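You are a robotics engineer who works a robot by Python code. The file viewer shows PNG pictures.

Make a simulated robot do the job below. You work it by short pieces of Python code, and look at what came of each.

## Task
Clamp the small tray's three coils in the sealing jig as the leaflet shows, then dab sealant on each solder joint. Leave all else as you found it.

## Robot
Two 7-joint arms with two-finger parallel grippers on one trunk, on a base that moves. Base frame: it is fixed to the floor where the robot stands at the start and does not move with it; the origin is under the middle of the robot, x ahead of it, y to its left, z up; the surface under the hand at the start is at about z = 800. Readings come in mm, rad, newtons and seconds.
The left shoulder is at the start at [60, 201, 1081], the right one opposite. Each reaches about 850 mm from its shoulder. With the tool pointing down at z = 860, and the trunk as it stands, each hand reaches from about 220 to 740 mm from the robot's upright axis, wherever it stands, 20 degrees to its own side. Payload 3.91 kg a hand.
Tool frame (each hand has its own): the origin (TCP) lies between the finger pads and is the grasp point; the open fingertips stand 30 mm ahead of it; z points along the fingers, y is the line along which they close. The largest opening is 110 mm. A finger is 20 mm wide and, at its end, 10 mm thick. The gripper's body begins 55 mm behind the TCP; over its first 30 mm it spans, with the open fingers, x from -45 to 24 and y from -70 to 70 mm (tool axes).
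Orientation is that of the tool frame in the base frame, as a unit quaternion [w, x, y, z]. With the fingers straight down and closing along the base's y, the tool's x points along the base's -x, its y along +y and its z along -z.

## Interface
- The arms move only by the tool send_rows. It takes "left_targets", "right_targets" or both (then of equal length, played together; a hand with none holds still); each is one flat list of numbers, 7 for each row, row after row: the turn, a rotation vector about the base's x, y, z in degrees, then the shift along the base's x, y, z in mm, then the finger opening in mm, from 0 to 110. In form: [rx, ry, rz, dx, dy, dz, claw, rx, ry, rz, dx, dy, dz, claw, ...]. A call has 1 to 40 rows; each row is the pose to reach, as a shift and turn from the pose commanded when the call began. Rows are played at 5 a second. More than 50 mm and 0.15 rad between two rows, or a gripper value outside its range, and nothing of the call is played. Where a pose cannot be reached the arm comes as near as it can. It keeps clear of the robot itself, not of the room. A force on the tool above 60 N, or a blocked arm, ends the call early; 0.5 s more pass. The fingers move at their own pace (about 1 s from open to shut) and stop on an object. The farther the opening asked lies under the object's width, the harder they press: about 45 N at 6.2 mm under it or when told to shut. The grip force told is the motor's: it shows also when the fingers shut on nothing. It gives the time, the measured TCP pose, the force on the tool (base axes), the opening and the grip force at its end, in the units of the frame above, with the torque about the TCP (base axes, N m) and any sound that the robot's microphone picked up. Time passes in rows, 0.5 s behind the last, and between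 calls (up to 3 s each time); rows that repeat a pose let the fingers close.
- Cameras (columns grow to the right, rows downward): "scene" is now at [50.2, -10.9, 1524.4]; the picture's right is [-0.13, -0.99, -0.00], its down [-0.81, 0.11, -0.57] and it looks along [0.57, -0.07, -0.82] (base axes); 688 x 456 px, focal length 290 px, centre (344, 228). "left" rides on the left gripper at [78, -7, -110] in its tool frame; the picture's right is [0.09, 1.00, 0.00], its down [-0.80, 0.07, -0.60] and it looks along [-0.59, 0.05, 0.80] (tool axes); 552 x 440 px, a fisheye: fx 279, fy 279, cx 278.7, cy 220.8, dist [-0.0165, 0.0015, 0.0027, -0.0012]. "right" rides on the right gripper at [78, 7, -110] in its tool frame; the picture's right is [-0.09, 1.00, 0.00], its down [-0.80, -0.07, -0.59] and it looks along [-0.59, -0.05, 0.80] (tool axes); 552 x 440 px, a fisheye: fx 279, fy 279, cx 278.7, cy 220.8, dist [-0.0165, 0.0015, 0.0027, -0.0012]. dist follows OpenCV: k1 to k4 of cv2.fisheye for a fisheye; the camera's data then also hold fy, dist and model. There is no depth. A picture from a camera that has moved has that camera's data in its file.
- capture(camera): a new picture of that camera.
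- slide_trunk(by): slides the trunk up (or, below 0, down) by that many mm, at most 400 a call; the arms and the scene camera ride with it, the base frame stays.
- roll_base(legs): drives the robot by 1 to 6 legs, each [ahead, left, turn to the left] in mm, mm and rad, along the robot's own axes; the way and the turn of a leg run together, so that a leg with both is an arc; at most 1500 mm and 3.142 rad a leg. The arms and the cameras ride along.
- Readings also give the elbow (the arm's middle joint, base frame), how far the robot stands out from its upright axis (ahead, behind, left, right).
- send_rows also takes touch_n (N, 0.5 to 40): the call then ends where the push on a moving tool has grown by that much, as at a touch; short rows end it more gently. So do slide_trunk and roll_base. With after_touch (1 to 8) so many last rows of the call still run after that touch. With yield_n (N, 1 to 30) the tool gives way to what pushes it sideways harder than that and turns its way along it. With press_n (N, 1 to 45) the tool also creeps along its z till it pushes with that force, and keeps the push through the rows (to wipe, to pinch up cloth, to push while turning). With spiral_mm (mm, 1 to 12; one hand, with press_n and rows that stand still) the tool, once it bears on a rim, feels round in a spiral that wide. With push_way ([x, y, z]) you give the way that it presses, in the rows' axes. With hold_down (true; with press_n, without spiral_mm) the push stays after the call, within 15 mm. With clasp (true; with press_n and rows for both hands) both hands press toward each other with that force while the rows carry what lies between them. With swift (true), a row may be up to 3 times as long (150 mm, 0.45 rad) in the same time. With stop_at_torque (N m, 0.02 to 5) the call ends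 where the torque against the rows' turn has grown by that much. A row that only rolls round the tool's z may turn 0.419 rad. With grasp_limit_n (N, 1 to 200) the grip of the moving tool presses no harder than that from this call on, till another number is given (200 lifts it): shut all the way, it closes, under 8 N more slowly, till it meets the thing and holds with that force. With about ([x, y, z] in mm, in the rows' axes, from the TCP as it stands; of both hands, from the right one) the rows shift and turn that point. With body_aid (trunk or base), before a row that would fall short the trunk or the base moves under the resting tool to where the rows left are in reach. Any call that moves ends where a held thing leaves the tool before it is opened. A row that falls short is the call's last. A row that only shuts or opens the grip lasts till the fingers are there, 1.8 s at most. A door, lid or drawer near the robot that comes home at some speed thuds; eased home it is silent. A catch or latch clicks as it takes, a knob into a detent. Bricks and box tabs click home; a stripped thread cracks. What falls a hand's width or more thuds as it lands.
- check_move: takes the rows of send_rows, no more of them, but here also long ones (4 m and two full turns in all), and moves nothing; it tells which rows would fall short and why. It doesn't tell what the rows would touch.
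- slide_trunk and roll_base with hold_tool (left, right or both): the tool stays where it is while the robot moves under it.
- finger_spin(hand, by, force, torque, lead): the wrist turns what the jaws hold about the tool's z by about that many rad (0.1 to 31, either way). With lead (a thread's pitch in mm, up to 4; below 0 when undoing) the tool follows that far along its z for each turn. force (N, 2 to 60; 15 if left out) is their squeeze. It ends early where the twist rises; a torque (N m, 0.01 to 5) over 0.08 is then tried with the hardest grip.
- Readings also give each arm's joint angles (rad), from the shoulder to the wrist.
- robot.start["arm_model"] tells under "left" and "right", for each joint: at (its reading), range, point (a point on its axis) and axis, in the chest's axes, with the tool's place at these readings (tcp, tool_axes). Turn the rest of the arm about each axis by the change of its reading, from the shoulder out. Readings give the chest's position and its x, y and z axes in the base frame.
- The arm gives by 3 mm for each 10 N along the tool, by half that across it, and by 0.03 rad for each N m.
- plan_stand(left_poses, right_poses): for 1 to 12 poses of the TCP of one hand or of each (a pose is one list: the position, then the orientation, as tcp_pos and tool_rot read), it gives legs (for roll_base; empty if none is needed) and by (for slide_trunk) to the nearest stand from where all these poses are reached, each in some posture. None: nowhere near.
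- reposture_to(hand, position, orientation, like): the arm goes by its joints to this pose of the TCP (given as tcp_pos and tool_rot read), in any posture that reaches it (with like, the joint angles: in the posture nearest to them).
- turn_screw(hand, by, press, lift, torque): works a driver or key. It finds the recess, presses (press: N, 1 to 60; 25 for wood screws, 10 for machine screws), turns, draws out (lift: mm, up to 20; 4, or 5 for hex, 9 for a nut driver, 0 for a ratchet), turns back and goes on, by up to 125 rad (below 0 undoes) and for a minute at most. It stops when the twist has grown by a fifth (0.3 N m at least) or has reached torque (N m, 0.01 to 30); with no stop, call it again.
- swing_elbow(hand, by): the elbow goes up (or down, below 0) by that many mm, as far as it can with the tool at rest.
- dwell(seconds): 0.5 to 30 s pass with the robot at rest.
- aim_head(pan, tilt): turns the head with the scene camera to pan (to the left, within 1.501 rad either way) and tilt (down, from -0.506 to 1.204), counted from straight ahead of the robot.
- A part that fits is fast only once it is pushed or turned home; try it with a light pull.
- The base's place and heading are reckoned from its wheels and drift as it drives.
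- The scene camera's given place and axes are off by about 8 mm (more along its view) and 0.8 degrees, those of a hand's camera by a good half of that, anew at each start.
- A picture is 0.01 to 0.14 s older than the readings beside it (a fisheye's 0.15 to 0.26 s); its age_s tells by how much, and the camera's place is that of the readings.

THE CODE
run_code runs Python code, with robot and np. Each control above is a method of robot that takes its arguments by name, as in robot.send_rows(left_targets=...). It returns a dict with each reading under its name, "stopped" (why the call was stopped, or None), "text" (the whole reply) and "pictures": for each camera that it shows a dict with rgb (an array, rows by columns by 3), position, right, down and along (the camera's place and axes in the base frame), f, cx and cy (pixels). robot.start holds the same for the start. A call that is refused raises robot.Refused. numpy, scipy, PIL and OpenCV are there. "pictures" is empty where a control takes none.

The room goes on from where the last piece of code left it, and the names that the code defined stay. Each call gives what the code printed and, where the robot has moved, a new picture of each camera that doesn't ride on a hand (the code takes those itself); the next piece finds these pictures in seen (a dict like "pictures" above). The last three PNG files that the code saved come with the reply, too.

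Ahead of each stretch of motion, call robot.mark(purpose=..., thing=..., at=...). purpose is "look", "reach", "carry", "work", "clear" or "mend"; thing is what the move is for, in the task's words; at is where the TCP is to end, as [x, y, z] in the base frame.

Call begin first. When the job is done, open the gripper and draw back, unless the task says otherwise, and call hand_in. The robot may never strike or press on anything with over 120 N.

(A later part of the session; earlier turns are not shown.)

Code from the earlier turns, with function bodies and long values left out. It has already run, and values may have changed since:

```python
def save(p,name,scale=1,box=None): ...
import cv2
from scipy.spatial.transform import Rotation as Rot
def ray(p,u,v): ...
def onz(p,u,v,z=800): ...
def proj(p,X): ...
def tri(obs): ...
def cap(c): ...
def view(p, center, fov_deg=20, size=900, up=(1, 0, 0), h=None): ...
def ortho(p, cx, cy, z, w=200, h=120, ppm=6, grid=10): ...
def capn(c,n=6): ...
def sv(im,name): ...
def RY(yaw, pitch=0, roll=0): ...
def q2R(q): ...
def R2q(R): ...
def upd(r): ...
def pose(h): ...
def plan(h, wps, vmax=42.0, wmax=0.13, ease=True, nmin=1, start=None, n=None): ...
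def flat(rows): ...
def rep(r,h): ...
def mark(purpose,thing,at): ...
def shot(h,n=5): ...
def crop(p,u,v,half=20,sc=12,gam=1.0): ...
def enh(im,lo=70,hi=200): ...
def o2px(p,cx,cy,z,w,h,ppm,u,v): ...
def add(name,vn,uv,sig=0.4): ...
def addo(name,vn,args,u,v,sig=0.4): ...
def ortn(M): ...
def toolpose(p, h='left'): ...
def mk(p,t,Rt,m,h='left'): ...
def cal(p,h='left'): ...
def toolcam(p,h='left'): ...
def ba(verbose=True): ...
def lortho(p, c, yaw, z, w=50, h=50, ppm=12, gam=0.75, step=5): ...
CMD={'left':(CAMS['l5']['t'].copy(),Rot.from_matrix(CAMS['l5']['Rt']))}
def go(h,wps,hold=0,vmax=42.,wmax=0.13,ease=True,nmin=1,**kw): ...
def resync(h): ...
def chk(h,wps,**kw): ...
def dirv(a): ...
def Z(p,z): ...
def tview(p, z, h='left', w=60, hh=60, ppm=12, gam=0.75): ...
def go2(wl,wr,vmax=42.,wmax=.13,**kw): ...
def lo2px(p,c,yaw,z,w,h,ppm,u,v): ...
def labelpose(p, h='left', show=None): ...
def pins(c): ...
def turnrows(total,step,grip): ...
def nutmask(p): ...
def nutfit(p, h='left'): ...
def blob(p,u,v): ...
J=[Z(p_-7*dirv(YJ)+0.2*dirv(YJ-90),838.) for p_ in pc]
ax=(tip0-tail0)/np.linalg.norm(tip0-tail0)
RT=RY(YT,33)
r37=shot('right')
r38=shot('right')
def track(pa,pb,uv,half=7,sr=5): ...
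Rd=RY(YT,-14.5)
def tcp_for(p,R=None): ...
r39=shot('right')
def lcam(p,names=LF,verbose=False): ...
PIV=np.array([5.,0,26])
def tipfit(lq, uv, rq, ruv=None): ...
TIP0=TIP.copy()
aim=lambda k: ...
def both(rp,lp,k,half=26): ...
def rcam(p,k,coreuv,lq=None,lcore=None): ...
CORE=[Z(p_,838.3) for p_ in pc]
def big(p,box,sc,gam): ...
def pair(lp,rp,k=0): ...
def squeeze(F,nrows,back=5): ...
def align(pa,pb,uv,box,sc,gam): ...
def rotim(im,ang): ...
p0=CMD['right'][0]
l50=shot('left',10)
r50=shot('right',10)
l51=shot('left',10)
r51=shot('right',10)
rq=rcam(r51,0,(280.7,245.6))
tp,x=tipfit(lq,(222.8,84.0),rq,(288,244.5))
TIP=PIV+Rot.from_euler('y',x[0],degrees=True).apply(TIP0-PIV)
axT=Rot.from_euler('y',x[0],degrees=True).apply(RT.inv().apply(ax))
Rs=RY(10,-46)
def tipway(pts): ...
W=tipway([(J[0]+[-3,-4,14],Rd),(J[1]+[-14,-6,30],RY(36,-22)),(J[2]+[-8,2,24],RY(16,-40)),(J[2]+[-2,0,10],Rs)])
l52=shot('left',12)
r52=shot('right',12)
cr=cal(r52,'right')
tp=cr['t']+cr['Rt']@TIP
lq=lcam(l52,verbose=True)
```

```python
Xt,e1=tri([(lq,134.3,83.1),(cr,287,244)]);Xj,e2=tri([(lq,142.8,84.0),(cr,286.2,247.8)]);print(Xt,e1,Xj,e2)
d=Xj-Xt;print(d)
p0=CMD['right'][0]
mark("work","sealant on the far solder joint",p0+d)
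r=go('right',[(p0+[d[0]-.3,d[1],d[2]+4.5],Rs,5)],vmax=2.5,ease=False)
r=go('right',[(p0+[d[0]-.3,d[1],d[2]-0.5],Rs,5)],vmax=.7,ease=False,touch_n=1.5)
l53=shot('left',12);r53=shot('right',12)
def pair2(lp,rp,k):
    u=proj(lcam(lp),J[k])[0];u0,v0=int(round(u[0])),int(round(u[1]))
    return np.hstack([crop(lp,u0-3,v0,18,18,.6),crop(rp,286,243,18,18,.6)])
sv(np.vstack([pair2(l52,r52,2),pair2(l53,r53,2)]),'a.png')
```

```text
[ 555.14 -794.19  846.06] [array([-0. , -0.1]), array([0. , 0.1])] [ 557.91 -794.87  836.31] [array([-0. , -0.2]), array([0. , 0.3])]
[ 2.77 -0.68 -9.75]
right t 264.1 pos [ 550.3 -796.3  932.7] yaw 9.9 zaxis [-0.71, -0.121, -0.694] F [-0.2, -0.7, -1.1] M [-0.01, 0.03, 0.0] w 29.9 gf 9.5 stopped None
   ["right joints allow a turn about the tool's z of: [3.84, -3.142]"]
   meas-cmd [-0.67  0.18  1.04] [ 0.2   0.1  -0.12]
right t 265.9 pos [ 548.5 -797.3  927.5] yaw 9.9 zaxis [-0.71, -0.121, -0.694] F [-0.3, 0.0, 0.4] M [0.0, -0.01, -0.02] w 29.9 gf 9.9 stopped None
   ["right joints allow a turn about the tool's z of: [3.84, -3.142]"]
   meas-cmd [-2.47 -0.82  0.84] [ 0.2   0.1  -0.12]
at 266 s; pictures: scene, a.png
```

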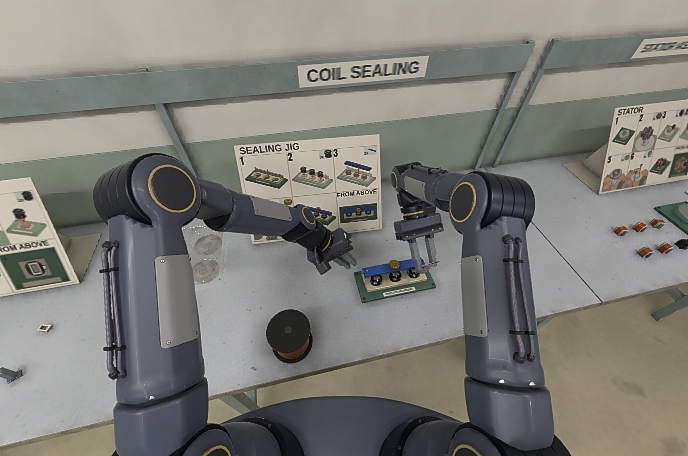

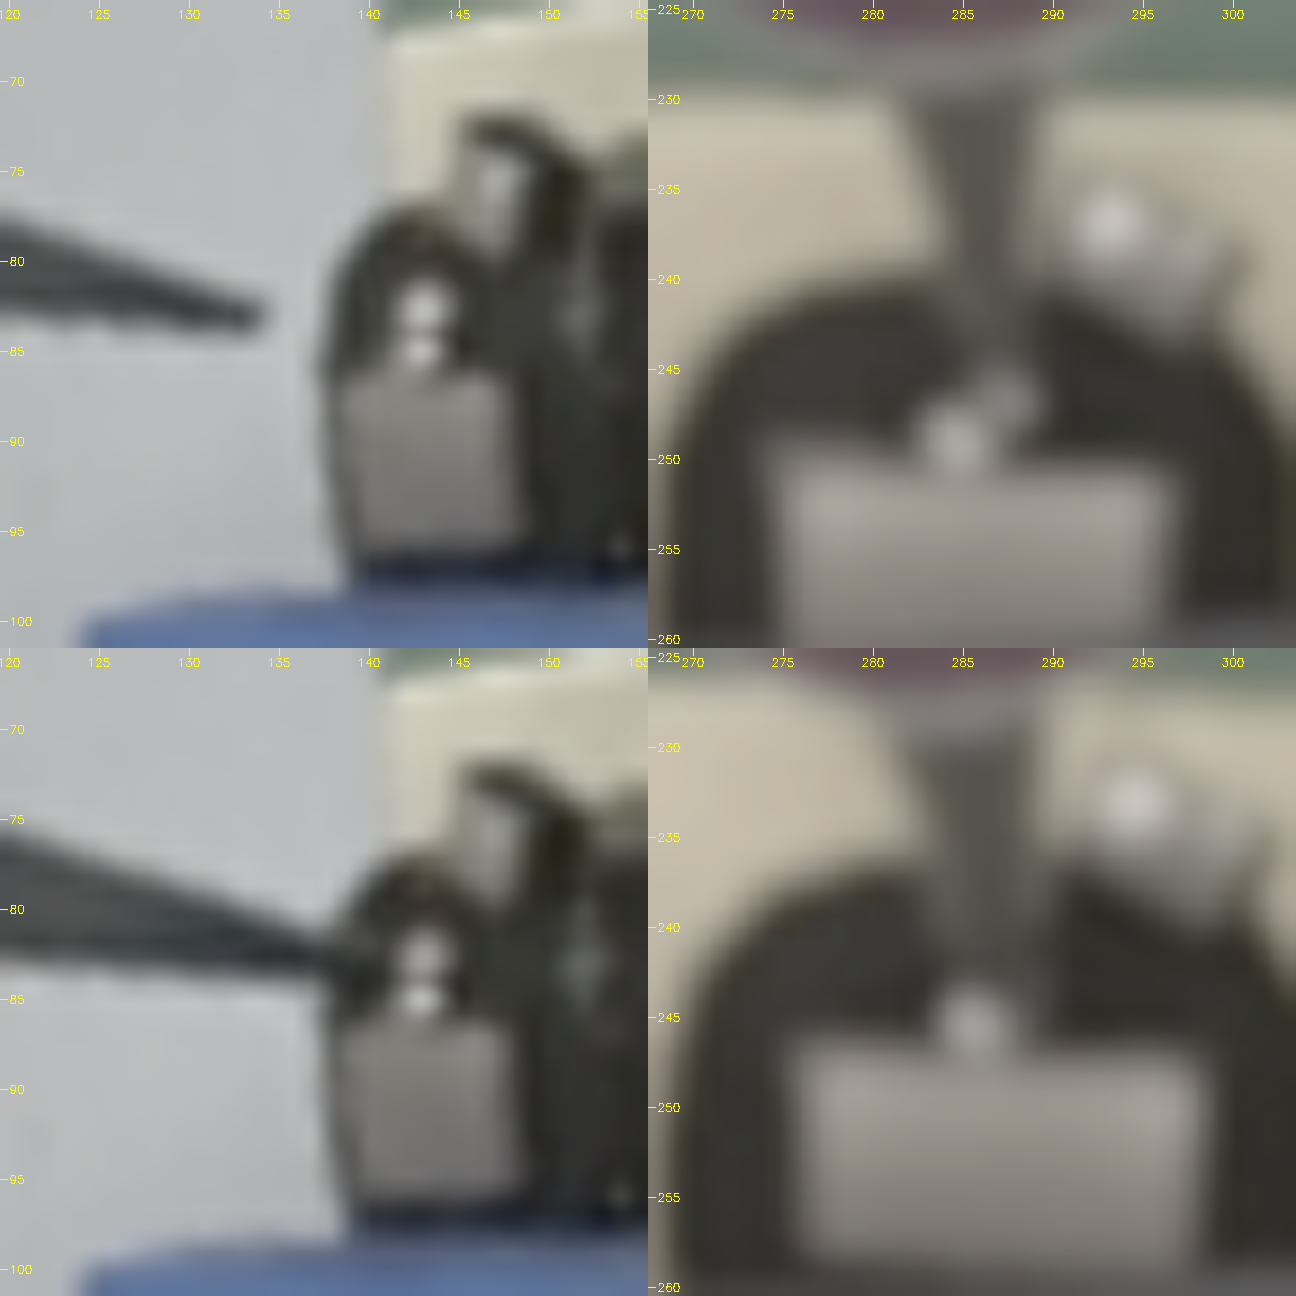

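```python
p0=CMD['right'][0]
r=go('right',[(p0+[0.5,0,-1.2],Rs,5)],vmax=.7,ease=False)
l54=shot('left',12);r54=shot('right',12)
squeeze(60,5,back=10)
l55=shot('left',12);r55=shot('right',12)
sv(np.vstack([pair2(l54,r54,2),pair2(l55,r55,2)]),'a.png')
```

```text
right t 266.8 pos [ 549.  -797.1  927.6] yaw 9.9 zaxis [-0.71, -0.121, -0.694] F [-2.1, -0.4, 4.7] M [0.02, 0.08, -0.03] w 29.9 gf 10.1 stopped None
   ["right joints allow a turn about the tool's z of: [3.84, -3.142]"]
   meas-cmd [-2.47 -0.62  2.14] [ 0.2   0.1  -0.12]
right t 267.8 pos [ 550.  -795.7  926. ] yaw 9.8 zaxis [-0.712, -0.12, -0.692] F [-2.2, 0.0, 5.4] M [0.02, 0.19, 0.0] w 29.2 gf 41.9 stopped None
   ["right joints allow a turn about the tool's z of: [3.84, -3.142]"]
right t 268.5 pos [ 550.  -795.7  926. ] yaw 9.8 zaxis [-0.712, -0.12, -0.692] F [-1.1, 0.4, 4.2] M [0.03, 0.13, 0.0] w 29.9 gf 12.3 stopped None
   ["right joints allow a turn about the tool's z of: [3.84, -3.142]"]
at 268 s; pictures: scene, a.png
```

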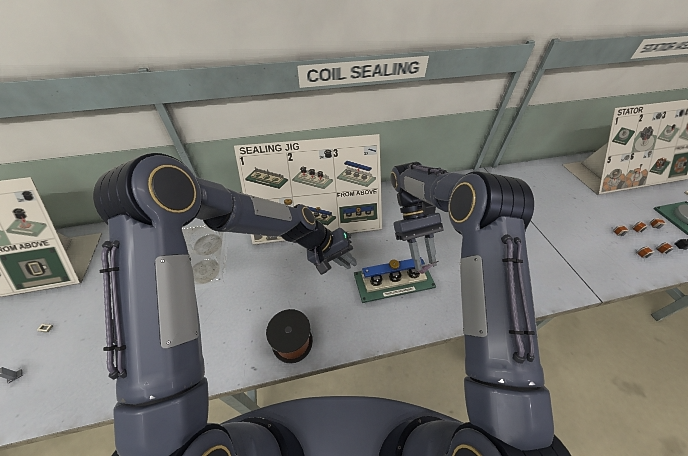

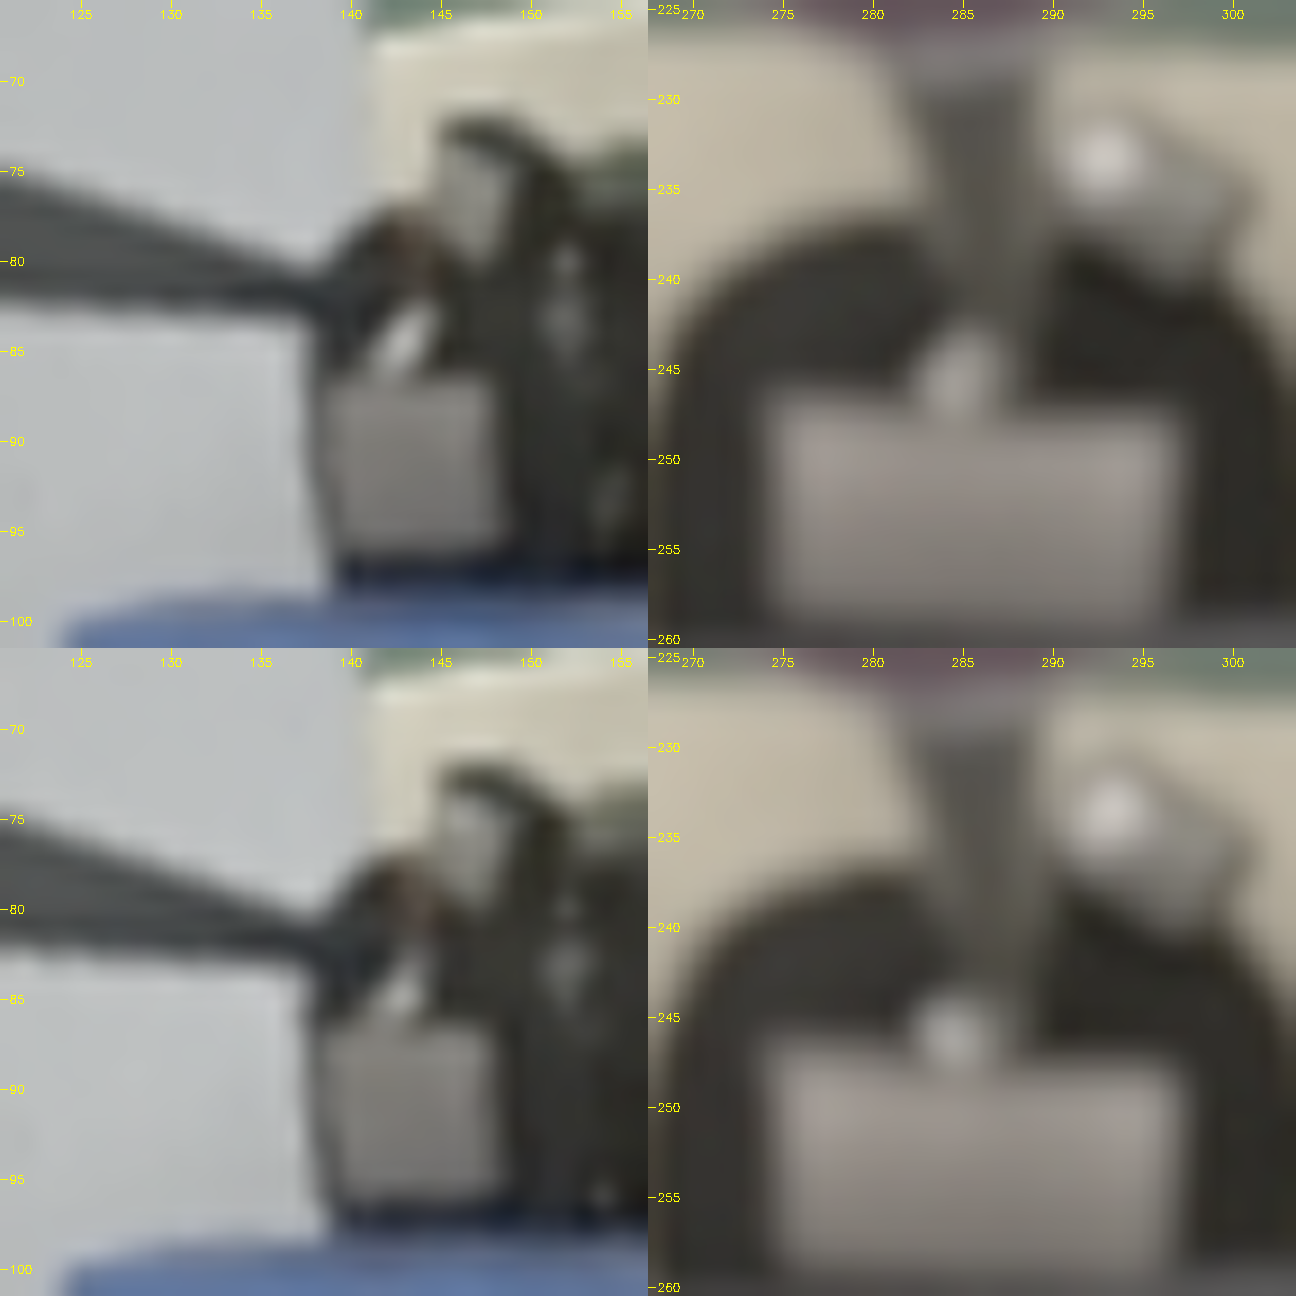

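```python
squeeze(60,10,back=10)
l56=shot('left',16);r56=shot('right',16)
sv(np.vstack([pair2(l55,r55,2),pair2(l56,r56,2)]),'a.png')
```

```text
right t 270.5 pos [ 550.5 -795.9  926. ] yaw 9.7 zaxis [-0.713, -0.12, -0.691] F [-1.8, -0.5, 5.4] M [0.02, 0.18, 0.02] w 29.2 gf 42.2 stopped None
   ["right joints allow a turn about the tool's z of: [3.84, -3.142]"]
right t 271.1 pos [ 550.5 -795.9  926. ] yaw 9.7 zaxis [-0.713, -0.12, -0.691] F [-1.4, -1.0, 4.8] M [0.02, 0.09, 0.02] w 30.0 gf 11.6 stopped None
   ["right joints allow a turn about the tool's z of: [3.84, -3.142]"]
at 271 s; pictures: scene, a.png
```

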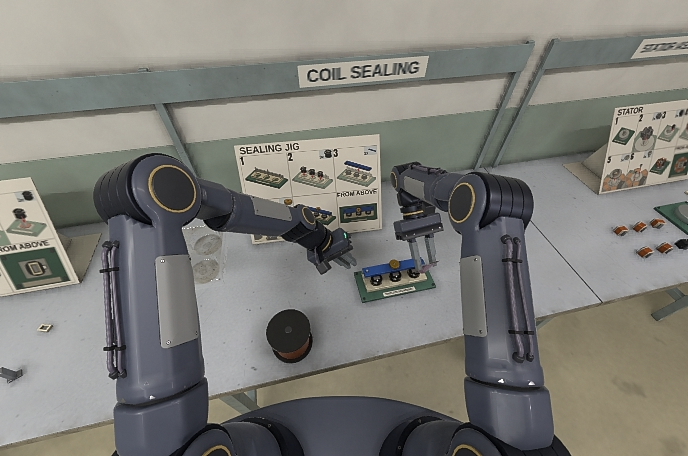

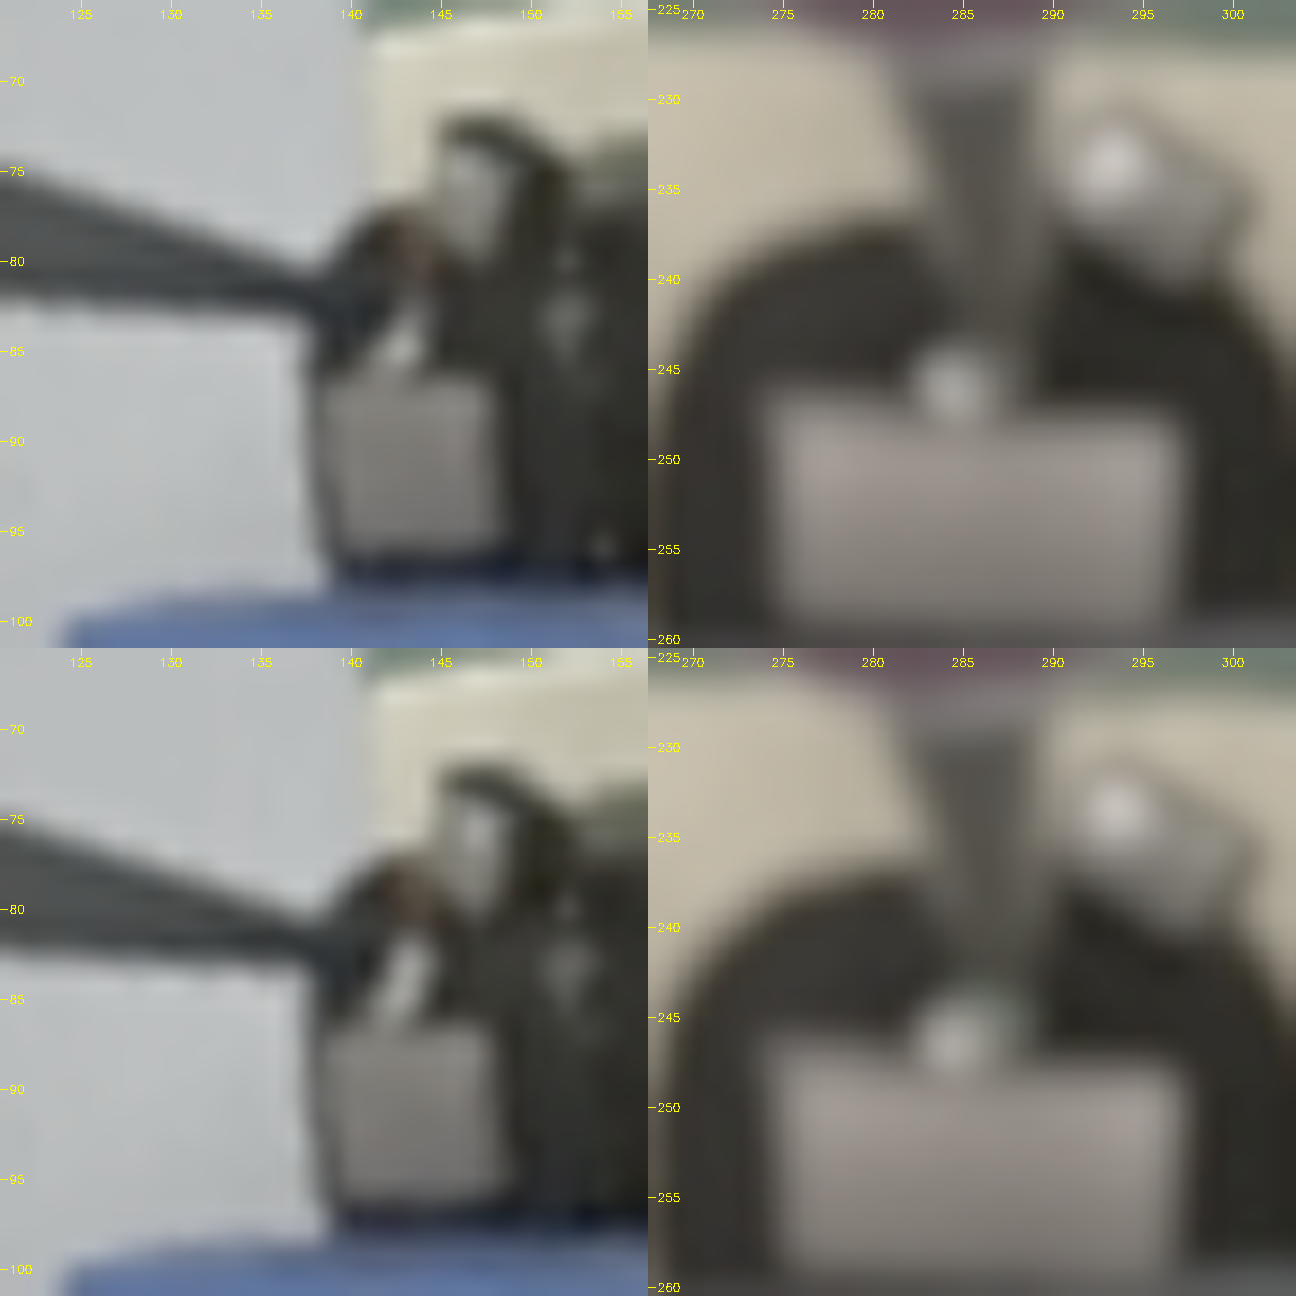

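```python
import inspect
l57=shot('left',8); r57=shot('right',8); s57=robot.capture(camera='scene')['pictures']['scene']
sv(big(l57,(0,0,552,440),2,.7),'a.png'); sv(big(r57,(0,0,552,440),2,.7),'b.png'); sv(big(s57,(0,0,688,456),2,.8),'c.png')
```

```text
at 271 s; pictures: a.png, b.png, c.png
```

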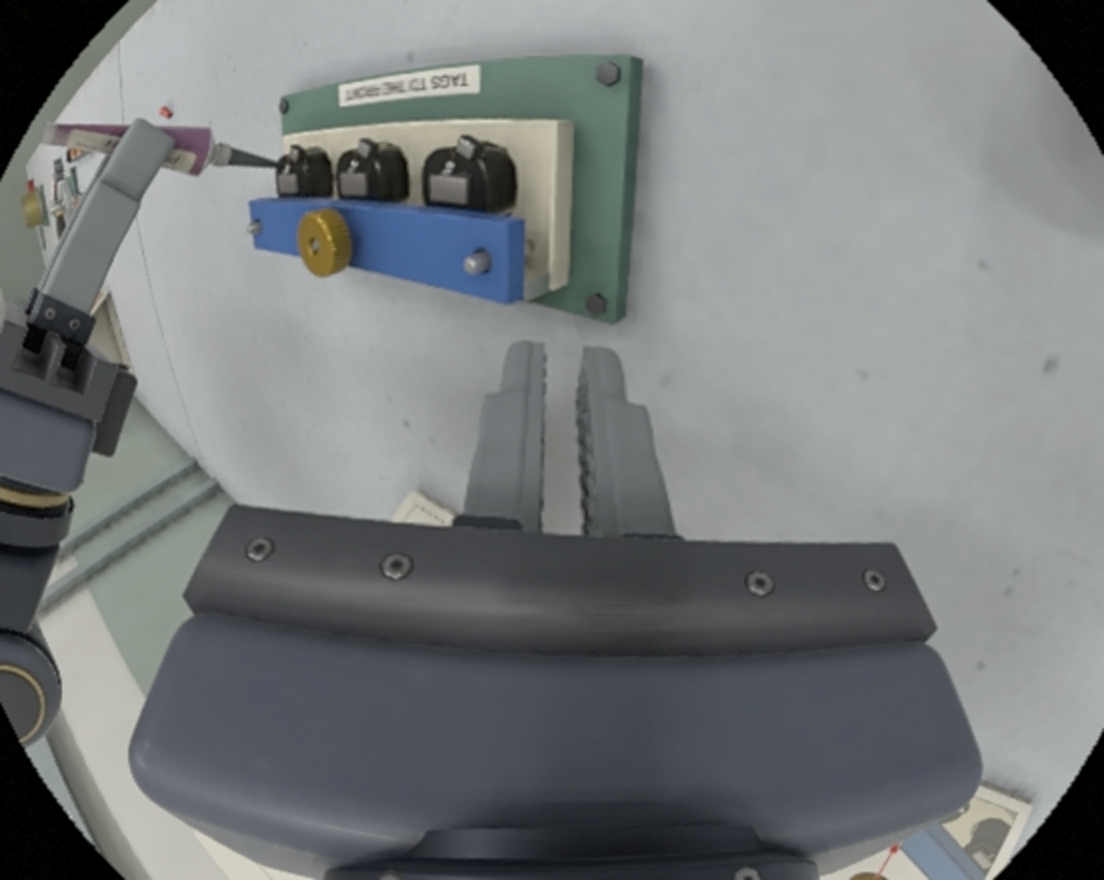

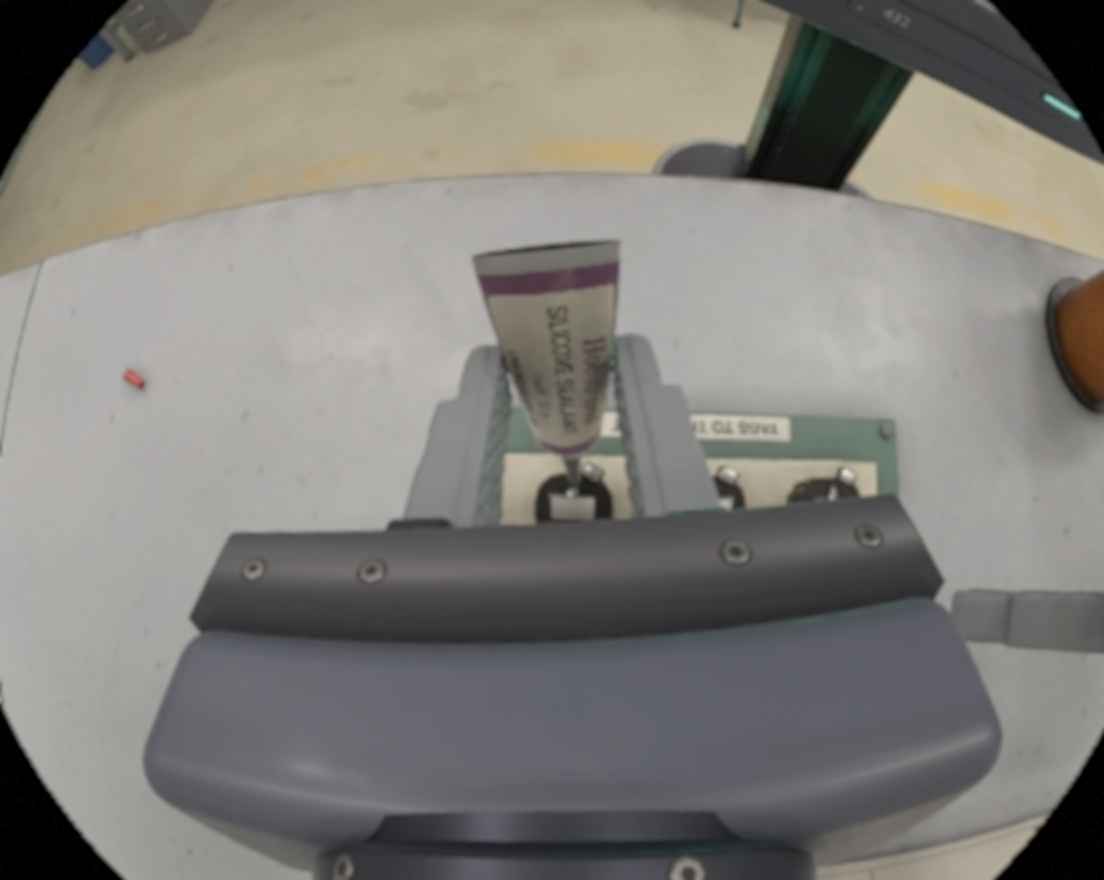

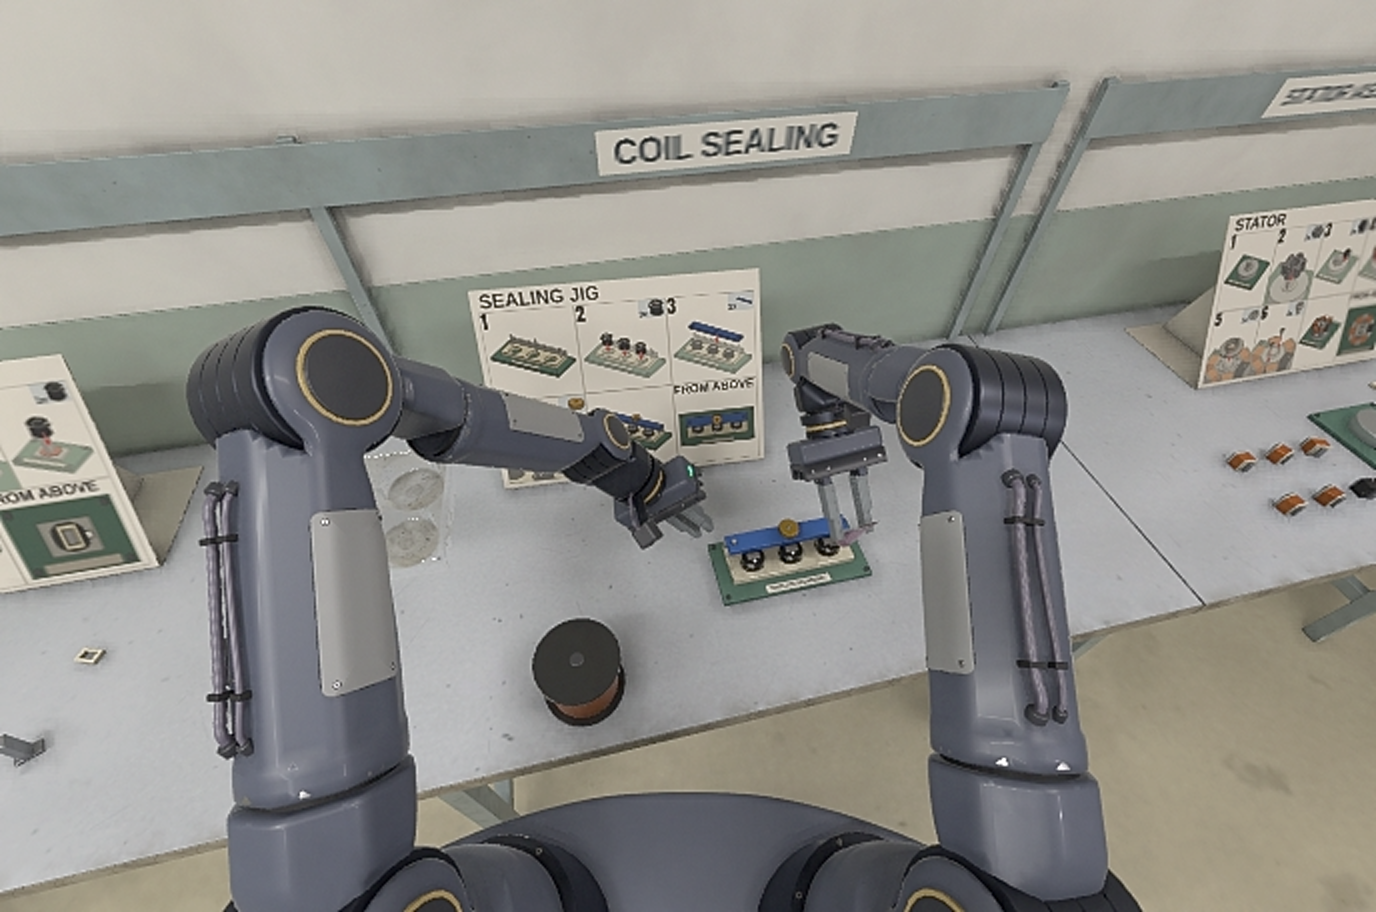

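```python
p0,R0=CMD['right']
tgt=p0+np.array([0,0,9.])
mark('work','sealant on the far solder joint: lift the nozzle off',tgt)
go('right',[(tgt,Rs,5)],hold=2,vmax=6)
l58=shot('left',10); r58=shot('right',10)
a=np.vstack([pair2(l52,r52,2),pair2(l58,r58,2)])
sv(a,'a.png')
sv(big(r58,(220,110,340,270),7,.7),'b.png')
sv(big(l58,(10,40,270,130),5,.7),'c.png')
```

```text
right t 272.2 pos [ 549.8 -797.5  933.4] yaw 9.8 zaxis [-0.711, -0.122, -0.692] F [0.2, 0.1, 0.0] M [0.01, 0.01, -0.02] w 30.0 gf 11.2 stopped None
   ["right joints allow a turn about the tool's z of: [3.84, -3.142]"]
   meas-cmd [-1.67 -1.02 -1.06] [ 0.04  0.19 -0.18]
at 272 s; pictures: scene, a.png, b.png, c.png
```

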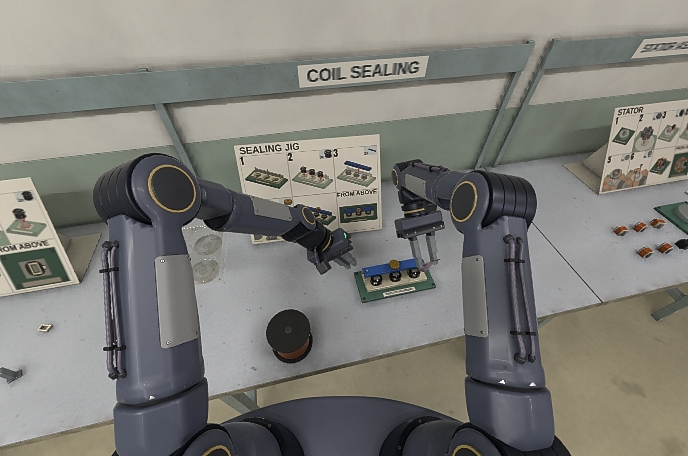

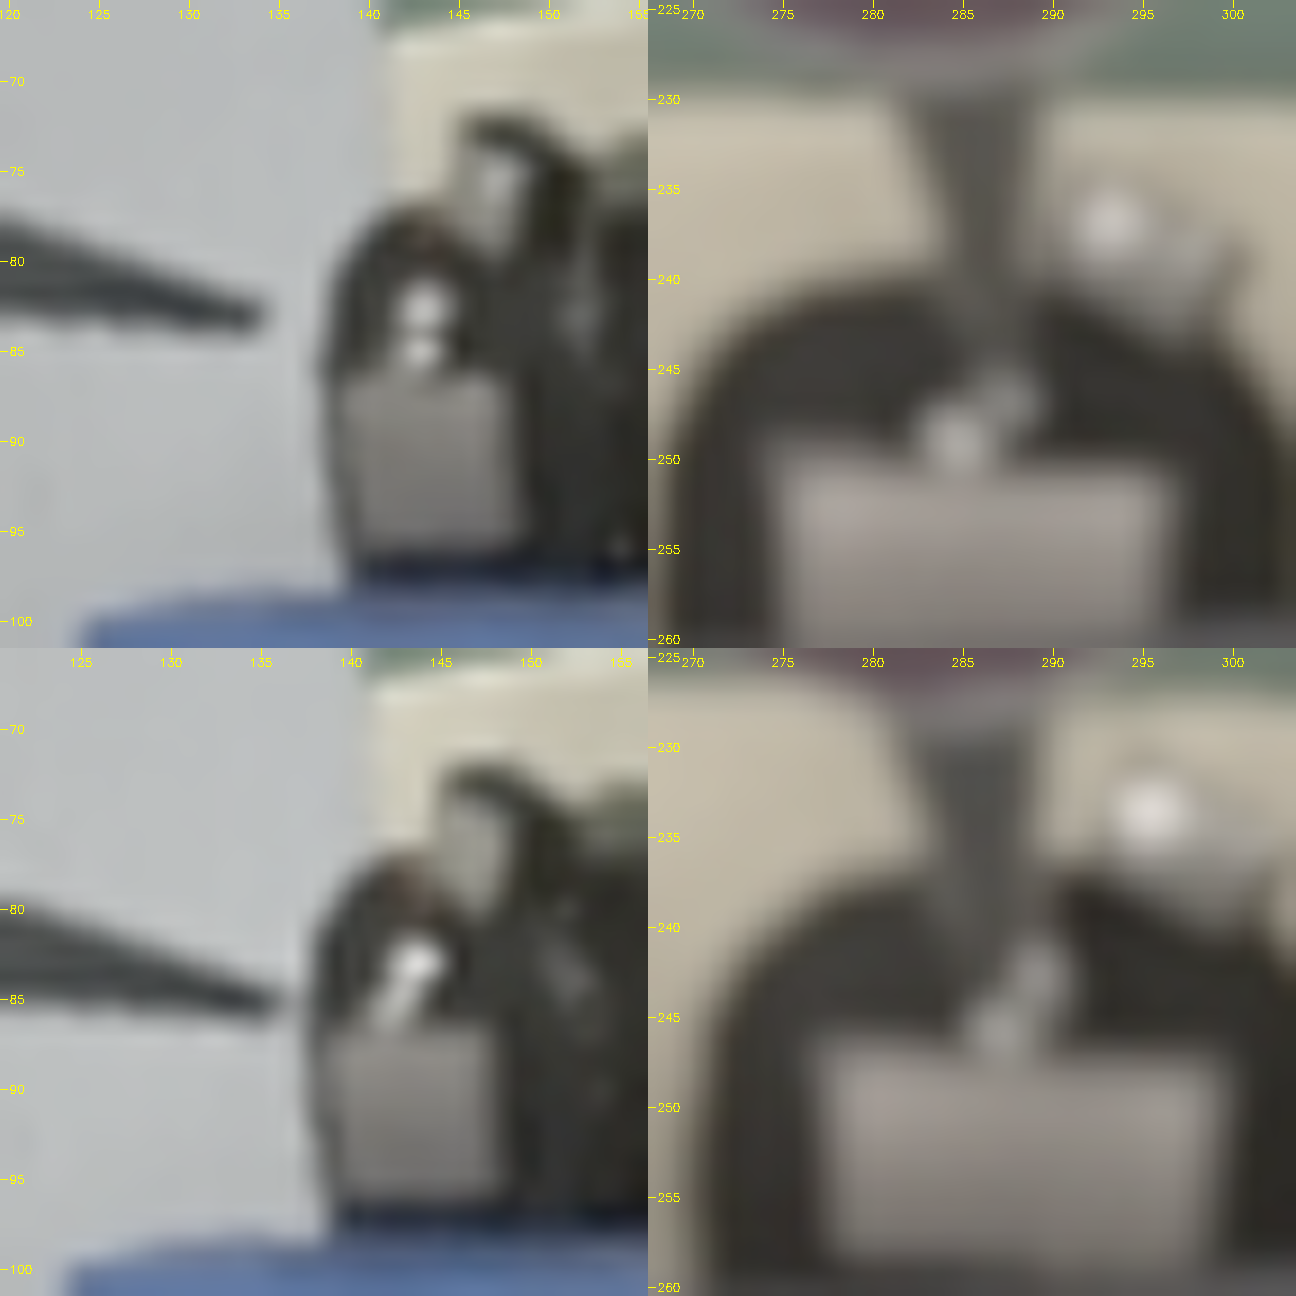

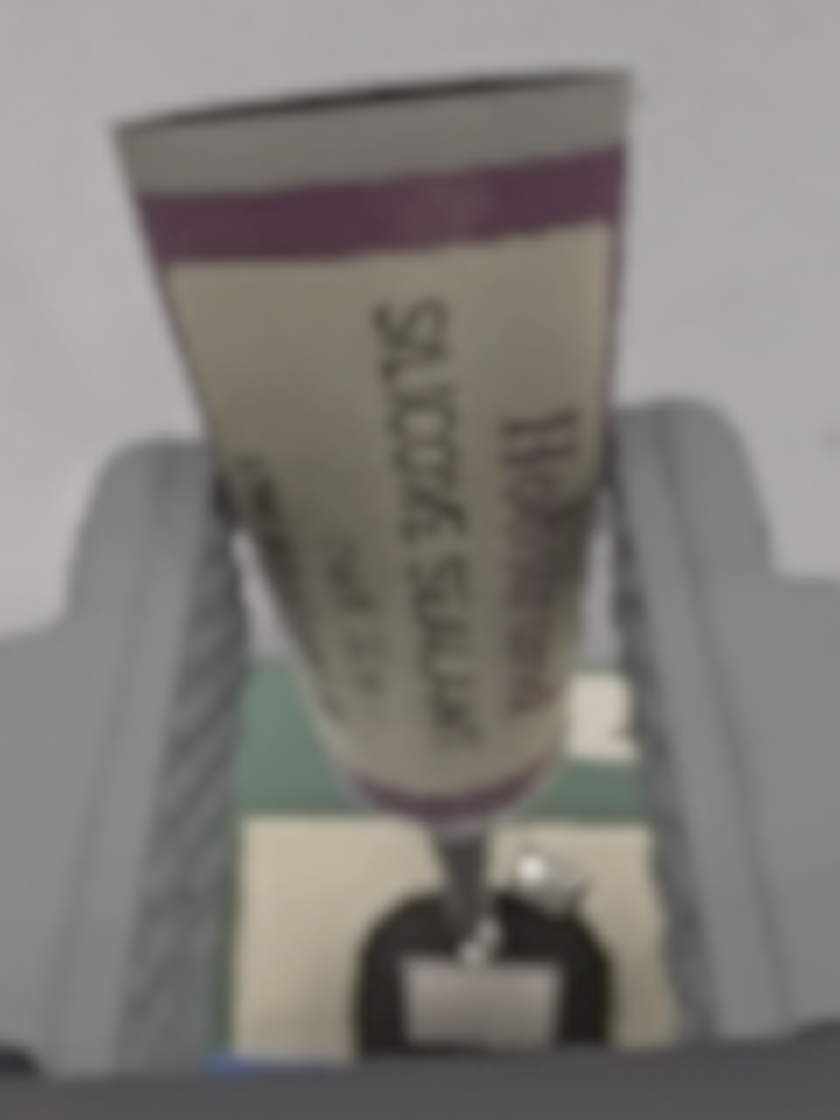

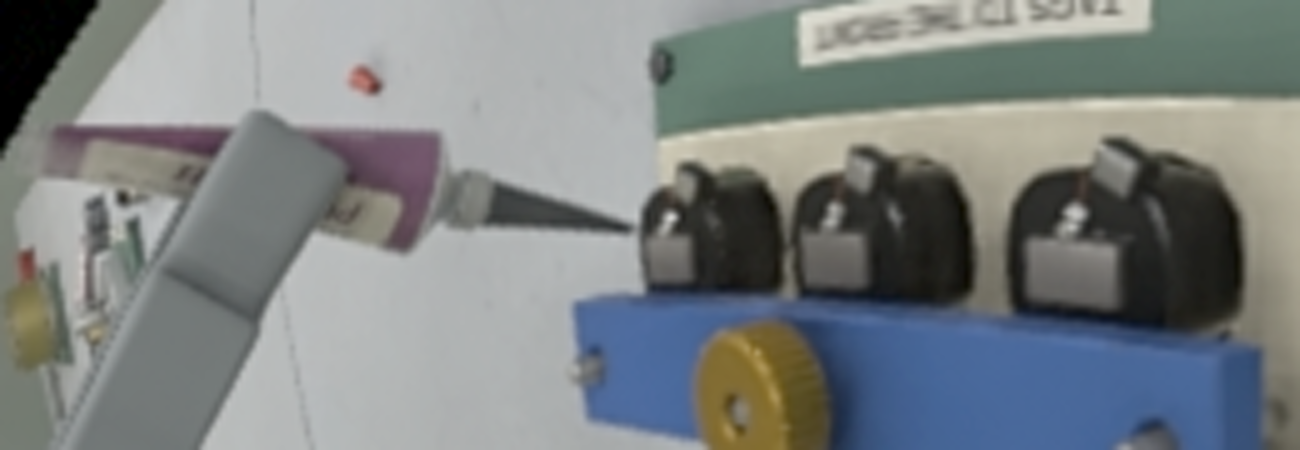

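```python
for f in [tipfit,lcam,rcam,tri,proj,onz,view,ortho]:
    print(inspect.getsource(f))
P,R=pose('right')
print('tip model',P+R.apply(TIP))
print('left proj',proj(lcam(l58),P+R.apply(TIP)),proj(lcam(l58),J[2]))
print('right proj',proj(rcam(r58),P+R.apply(TIP)),proj(rcam(r58),J[2]))
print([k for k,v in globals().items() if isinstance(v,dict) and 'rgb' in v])
```

```text
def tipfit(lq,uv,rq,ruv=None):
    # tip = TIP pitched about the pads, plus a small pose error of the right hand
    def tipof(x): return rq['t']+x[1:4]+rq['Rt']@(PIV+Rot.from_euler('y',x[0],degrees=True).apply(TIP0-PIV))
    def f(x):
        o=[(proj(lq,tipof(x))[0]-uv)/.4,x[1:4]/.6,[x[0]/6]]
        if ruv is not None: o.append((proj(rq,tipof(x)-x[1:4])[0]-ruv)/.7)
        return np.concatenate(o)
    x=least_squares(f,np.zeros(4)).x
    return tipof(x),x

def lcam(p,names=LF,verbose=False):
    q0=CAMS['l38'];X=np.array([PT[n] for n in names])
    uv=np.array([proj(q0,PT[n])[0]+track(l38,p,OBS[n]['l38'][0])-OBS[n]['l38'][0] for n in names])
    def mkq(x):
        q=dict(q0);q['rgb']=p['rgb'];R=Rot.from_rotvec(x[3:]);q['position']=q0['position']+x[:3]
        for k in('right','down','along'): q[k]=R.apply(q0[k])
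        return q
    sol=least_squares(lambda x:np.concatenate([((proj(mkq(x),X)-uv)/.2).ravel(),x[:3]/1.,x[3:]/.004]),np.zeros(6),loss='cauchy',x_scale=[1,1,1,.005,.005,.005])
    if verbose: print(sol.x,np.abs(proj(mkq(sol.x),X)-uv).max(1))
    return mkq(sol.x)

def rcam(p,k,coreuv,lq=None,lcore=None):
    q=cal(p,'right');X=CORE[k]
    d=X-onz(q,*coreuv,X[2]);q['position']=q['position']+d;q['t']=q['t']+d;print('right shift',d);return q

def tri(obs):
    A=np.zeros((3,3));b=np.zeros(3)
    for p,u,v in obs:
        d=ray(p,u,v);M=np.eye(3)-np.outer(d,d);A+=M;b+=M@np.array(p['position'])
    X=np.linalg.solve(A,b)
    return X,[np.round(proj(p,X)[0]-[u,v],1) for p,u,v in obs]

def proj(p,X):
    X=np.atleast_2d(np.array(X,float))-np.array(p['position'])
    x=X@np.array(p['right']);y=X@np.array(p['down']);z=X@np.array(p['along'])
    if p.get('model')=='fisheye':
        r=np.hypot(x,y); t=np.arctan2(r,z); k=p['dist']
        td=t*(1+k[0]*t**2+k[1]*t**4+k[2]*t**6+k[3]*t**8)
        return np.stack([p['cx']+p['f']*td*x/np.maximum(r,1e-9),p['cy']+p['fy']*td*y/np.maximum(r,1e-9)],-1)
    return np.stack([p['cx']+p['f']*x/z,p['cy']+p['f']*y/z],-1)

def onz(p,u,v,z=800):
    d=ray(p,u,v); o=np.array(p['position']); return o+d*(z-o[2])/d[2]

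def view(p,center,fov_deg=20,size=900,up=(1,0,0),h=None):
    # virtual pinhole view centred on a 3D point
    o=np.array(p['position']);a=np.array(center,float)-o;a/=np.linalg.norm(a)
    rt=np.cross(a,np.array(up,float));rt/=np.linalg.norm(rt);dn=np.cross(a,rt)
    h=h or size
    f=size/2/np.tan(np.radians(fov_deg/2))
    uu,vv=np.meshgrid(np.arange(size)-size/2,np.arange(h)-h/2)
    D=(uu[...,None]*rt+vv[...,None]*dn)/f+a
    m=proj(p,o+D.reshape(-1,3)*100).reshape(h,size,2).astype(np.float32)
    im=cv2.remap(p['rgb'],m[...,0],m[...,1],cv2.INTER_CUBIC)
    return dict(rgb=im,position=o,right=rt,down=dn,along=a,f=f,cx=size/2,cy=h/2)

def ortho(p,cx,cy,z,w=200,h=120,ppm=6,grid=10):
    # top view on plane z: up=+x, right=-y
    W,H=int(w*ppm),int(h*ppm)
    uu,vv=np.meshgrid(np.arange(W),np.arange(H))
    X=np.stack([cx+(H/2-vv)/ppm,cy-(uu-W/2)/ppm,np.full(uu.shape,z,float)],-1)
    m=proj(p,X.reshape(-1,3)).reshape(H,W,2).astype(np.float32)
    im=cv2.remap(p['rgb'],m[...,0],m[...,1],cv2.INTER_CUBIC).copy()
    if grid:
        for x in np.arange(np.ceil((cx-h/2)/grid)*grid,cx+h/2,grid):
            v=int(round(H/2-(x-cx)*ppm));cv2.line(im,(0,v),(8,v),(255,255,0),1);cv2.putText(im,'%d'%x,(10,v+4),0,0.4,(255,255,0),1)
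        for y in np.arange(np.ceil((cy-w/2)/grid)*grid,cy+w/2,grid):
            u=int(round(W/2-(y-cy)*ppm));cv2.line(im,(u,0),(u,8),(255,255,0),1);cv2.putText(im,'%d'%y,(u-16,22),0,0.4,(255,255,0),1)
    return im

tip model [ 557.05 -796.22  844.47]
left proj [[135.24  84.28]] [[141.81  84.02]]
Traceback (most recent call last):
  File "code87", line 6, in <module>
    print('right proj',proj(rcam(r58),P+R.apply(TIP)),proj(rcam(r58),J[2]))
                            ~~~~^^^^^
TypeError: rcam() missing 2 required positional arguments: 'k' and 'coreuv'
at 272 s; pictures: none, as the robot has not moved
```

```python
names=[k for k,v in globals().items() if isinstance(v,dict) and 'rgb' in v]
print(names)
rq=cal(r58,'right')
# virtual views of the tube in right-hand pictures
ims=[]
for n in names:
    if n.startswith('r') and n[1:].isdigit() and int(n[1:])>=28:
        p=globals()[n]
        if 'tcp' in p: print(n,p['tcp'][0].round(1),p.get('w'))
```

```text
['c', 's', 's2', 'L', 'Rr', 's3', 'l3', 'r3', 'vl', 'vs', 'l4', 's4', 'l5', 'p', 'q', 'rc', 'l6', 'l7', 'l8', 'l9', 'r9', 'c9', 'l10', 'l11', 'l12', 'l13', 'l14', 'l15', 'l16', 'l17', 'l18', 'l19', 'l20', 'l21', 'l22', 's5', 'l23', 'l24', 'l25', 'l26', 'L0', 'c0', 'l27', 's6', 'l28', 'l29', 'l30', 'l31', 'l32', 'l33', 'l34', 's7', 'c31', 'c30', 'l35', 'l36', 'cr', 'l37', 'r37', 'r38', 'l38', 'r39', 'l39', 'lq', 'r40', 'l40', 'rq', 'l40b', 'r40b', 's8', 'l41', 'r41', 'l42', 'r42', 'l43', 'r43', 'l44', 'r44', 'l45', 'r45', 'l46', 'r46', 'l47', 'r47', 'l48', 'r48', 'l49', 'r49', 'l50', 'r50', 'l51', 'r51', 'l52', 'r52', 'l53', 'r53', 'l54', 'r54', 'l55', 'r55', 'l56', 'r56', 'l57', 'r57', 's57', 'l58', 'r58']
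r37 [  467.5 -1009.9   860.1] 44.4
r38 [ 480.  -997.8  831.1] 30.4
r39 [ 515.7 -720.1  928.1] 30.4
r40 [ 516.3 -720.7  918.3] 30.4
r41 [ 516.8 -720.6  917. ] 30.4
r42 [ 519.1 -718.3  917.1] 30.2
r43 [ 519.1 -718.4  916.9] 30.2
r44 [ 518.2 -719.3  916. ] 30.1
r45 [ 516.3 -720.8  911. ] 29.8
r46 [ 516.  -720.4  910.4] 29.8
r47 [ 515.8 -720.1  910.4] 29.8
r48 [ 512.4 -724.3  923. ] 29.8
r49 [ 515.3 -725.1  909.9] 29.8
r50 [ 515.5 -721.4  910.4] 29.8
r51 [ 515.3 -721.4  910. ] 29.7
r52 [ 547.  -795.7  937. ] 29.9
r53 [ 548.5 -797.3  927.5] 29.9
r54 [ 549.  -797.1  927.6] 29.9
r55 [ 550.  -795.7  926. ] 29.9
r56 [ 550.5 -795.9  926. ] 30.0
r57 [ 550.5 -795.9  926. ] 30.0
r58 [ 549.8 -797.5  933.4] 30.0
at 272 s; pictures: none, as the robot has not moved
```

```python
def cropbox(p,box,sc,gam=.7):
    a=p['rgb'][box[1]:box[3],box[0]:box[2]].astype(np.float32)
    a=cv2.resize(a,None,fx=sc,fy=sc,interpolation=cv2.INTER_LANCZOS4)
    return np.clip(255*(np.clip(a,0,255)/255.)**gam,0,255).astype(np.uint8)
a=np.hstack([cropbox(p,(225,100,335,260),5) for p in (r37,r38,r39)])
sv(a,'a.png')
# average of held pictures
S=np.mean([globals()['r%d'%i]['rgb'].astype(np.float32) for i in (39,40,41,42,43,44)],0)
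from scipy import ndimage as ndi
def rl(img,sig,n=40):
    g=img.copy();
    for i in range(n):
        g=g*ndi.gaussian_filter(img/np.maximum(ndi.gaussian_filter(g,sig),1e-3),sig)
    return g
G=S.mean(2)[100:260,225:335]
G4=cv2.resize(G,None,fx=4,fy=4,interpolation=cv2.INTER_LANCZOS4)
D=rl(np.maximum(G4,1),4.0,80)
D=np.clip((D-30)*2,0,255).astype(np.uint8)
sv(cv2.resize(np.rot90(D),None,fx=2,fy=2,interpolation=cv2.INTER_CUBIC),'b.png')
```

```text
at 272 s; pictures: a.png, b.png
```

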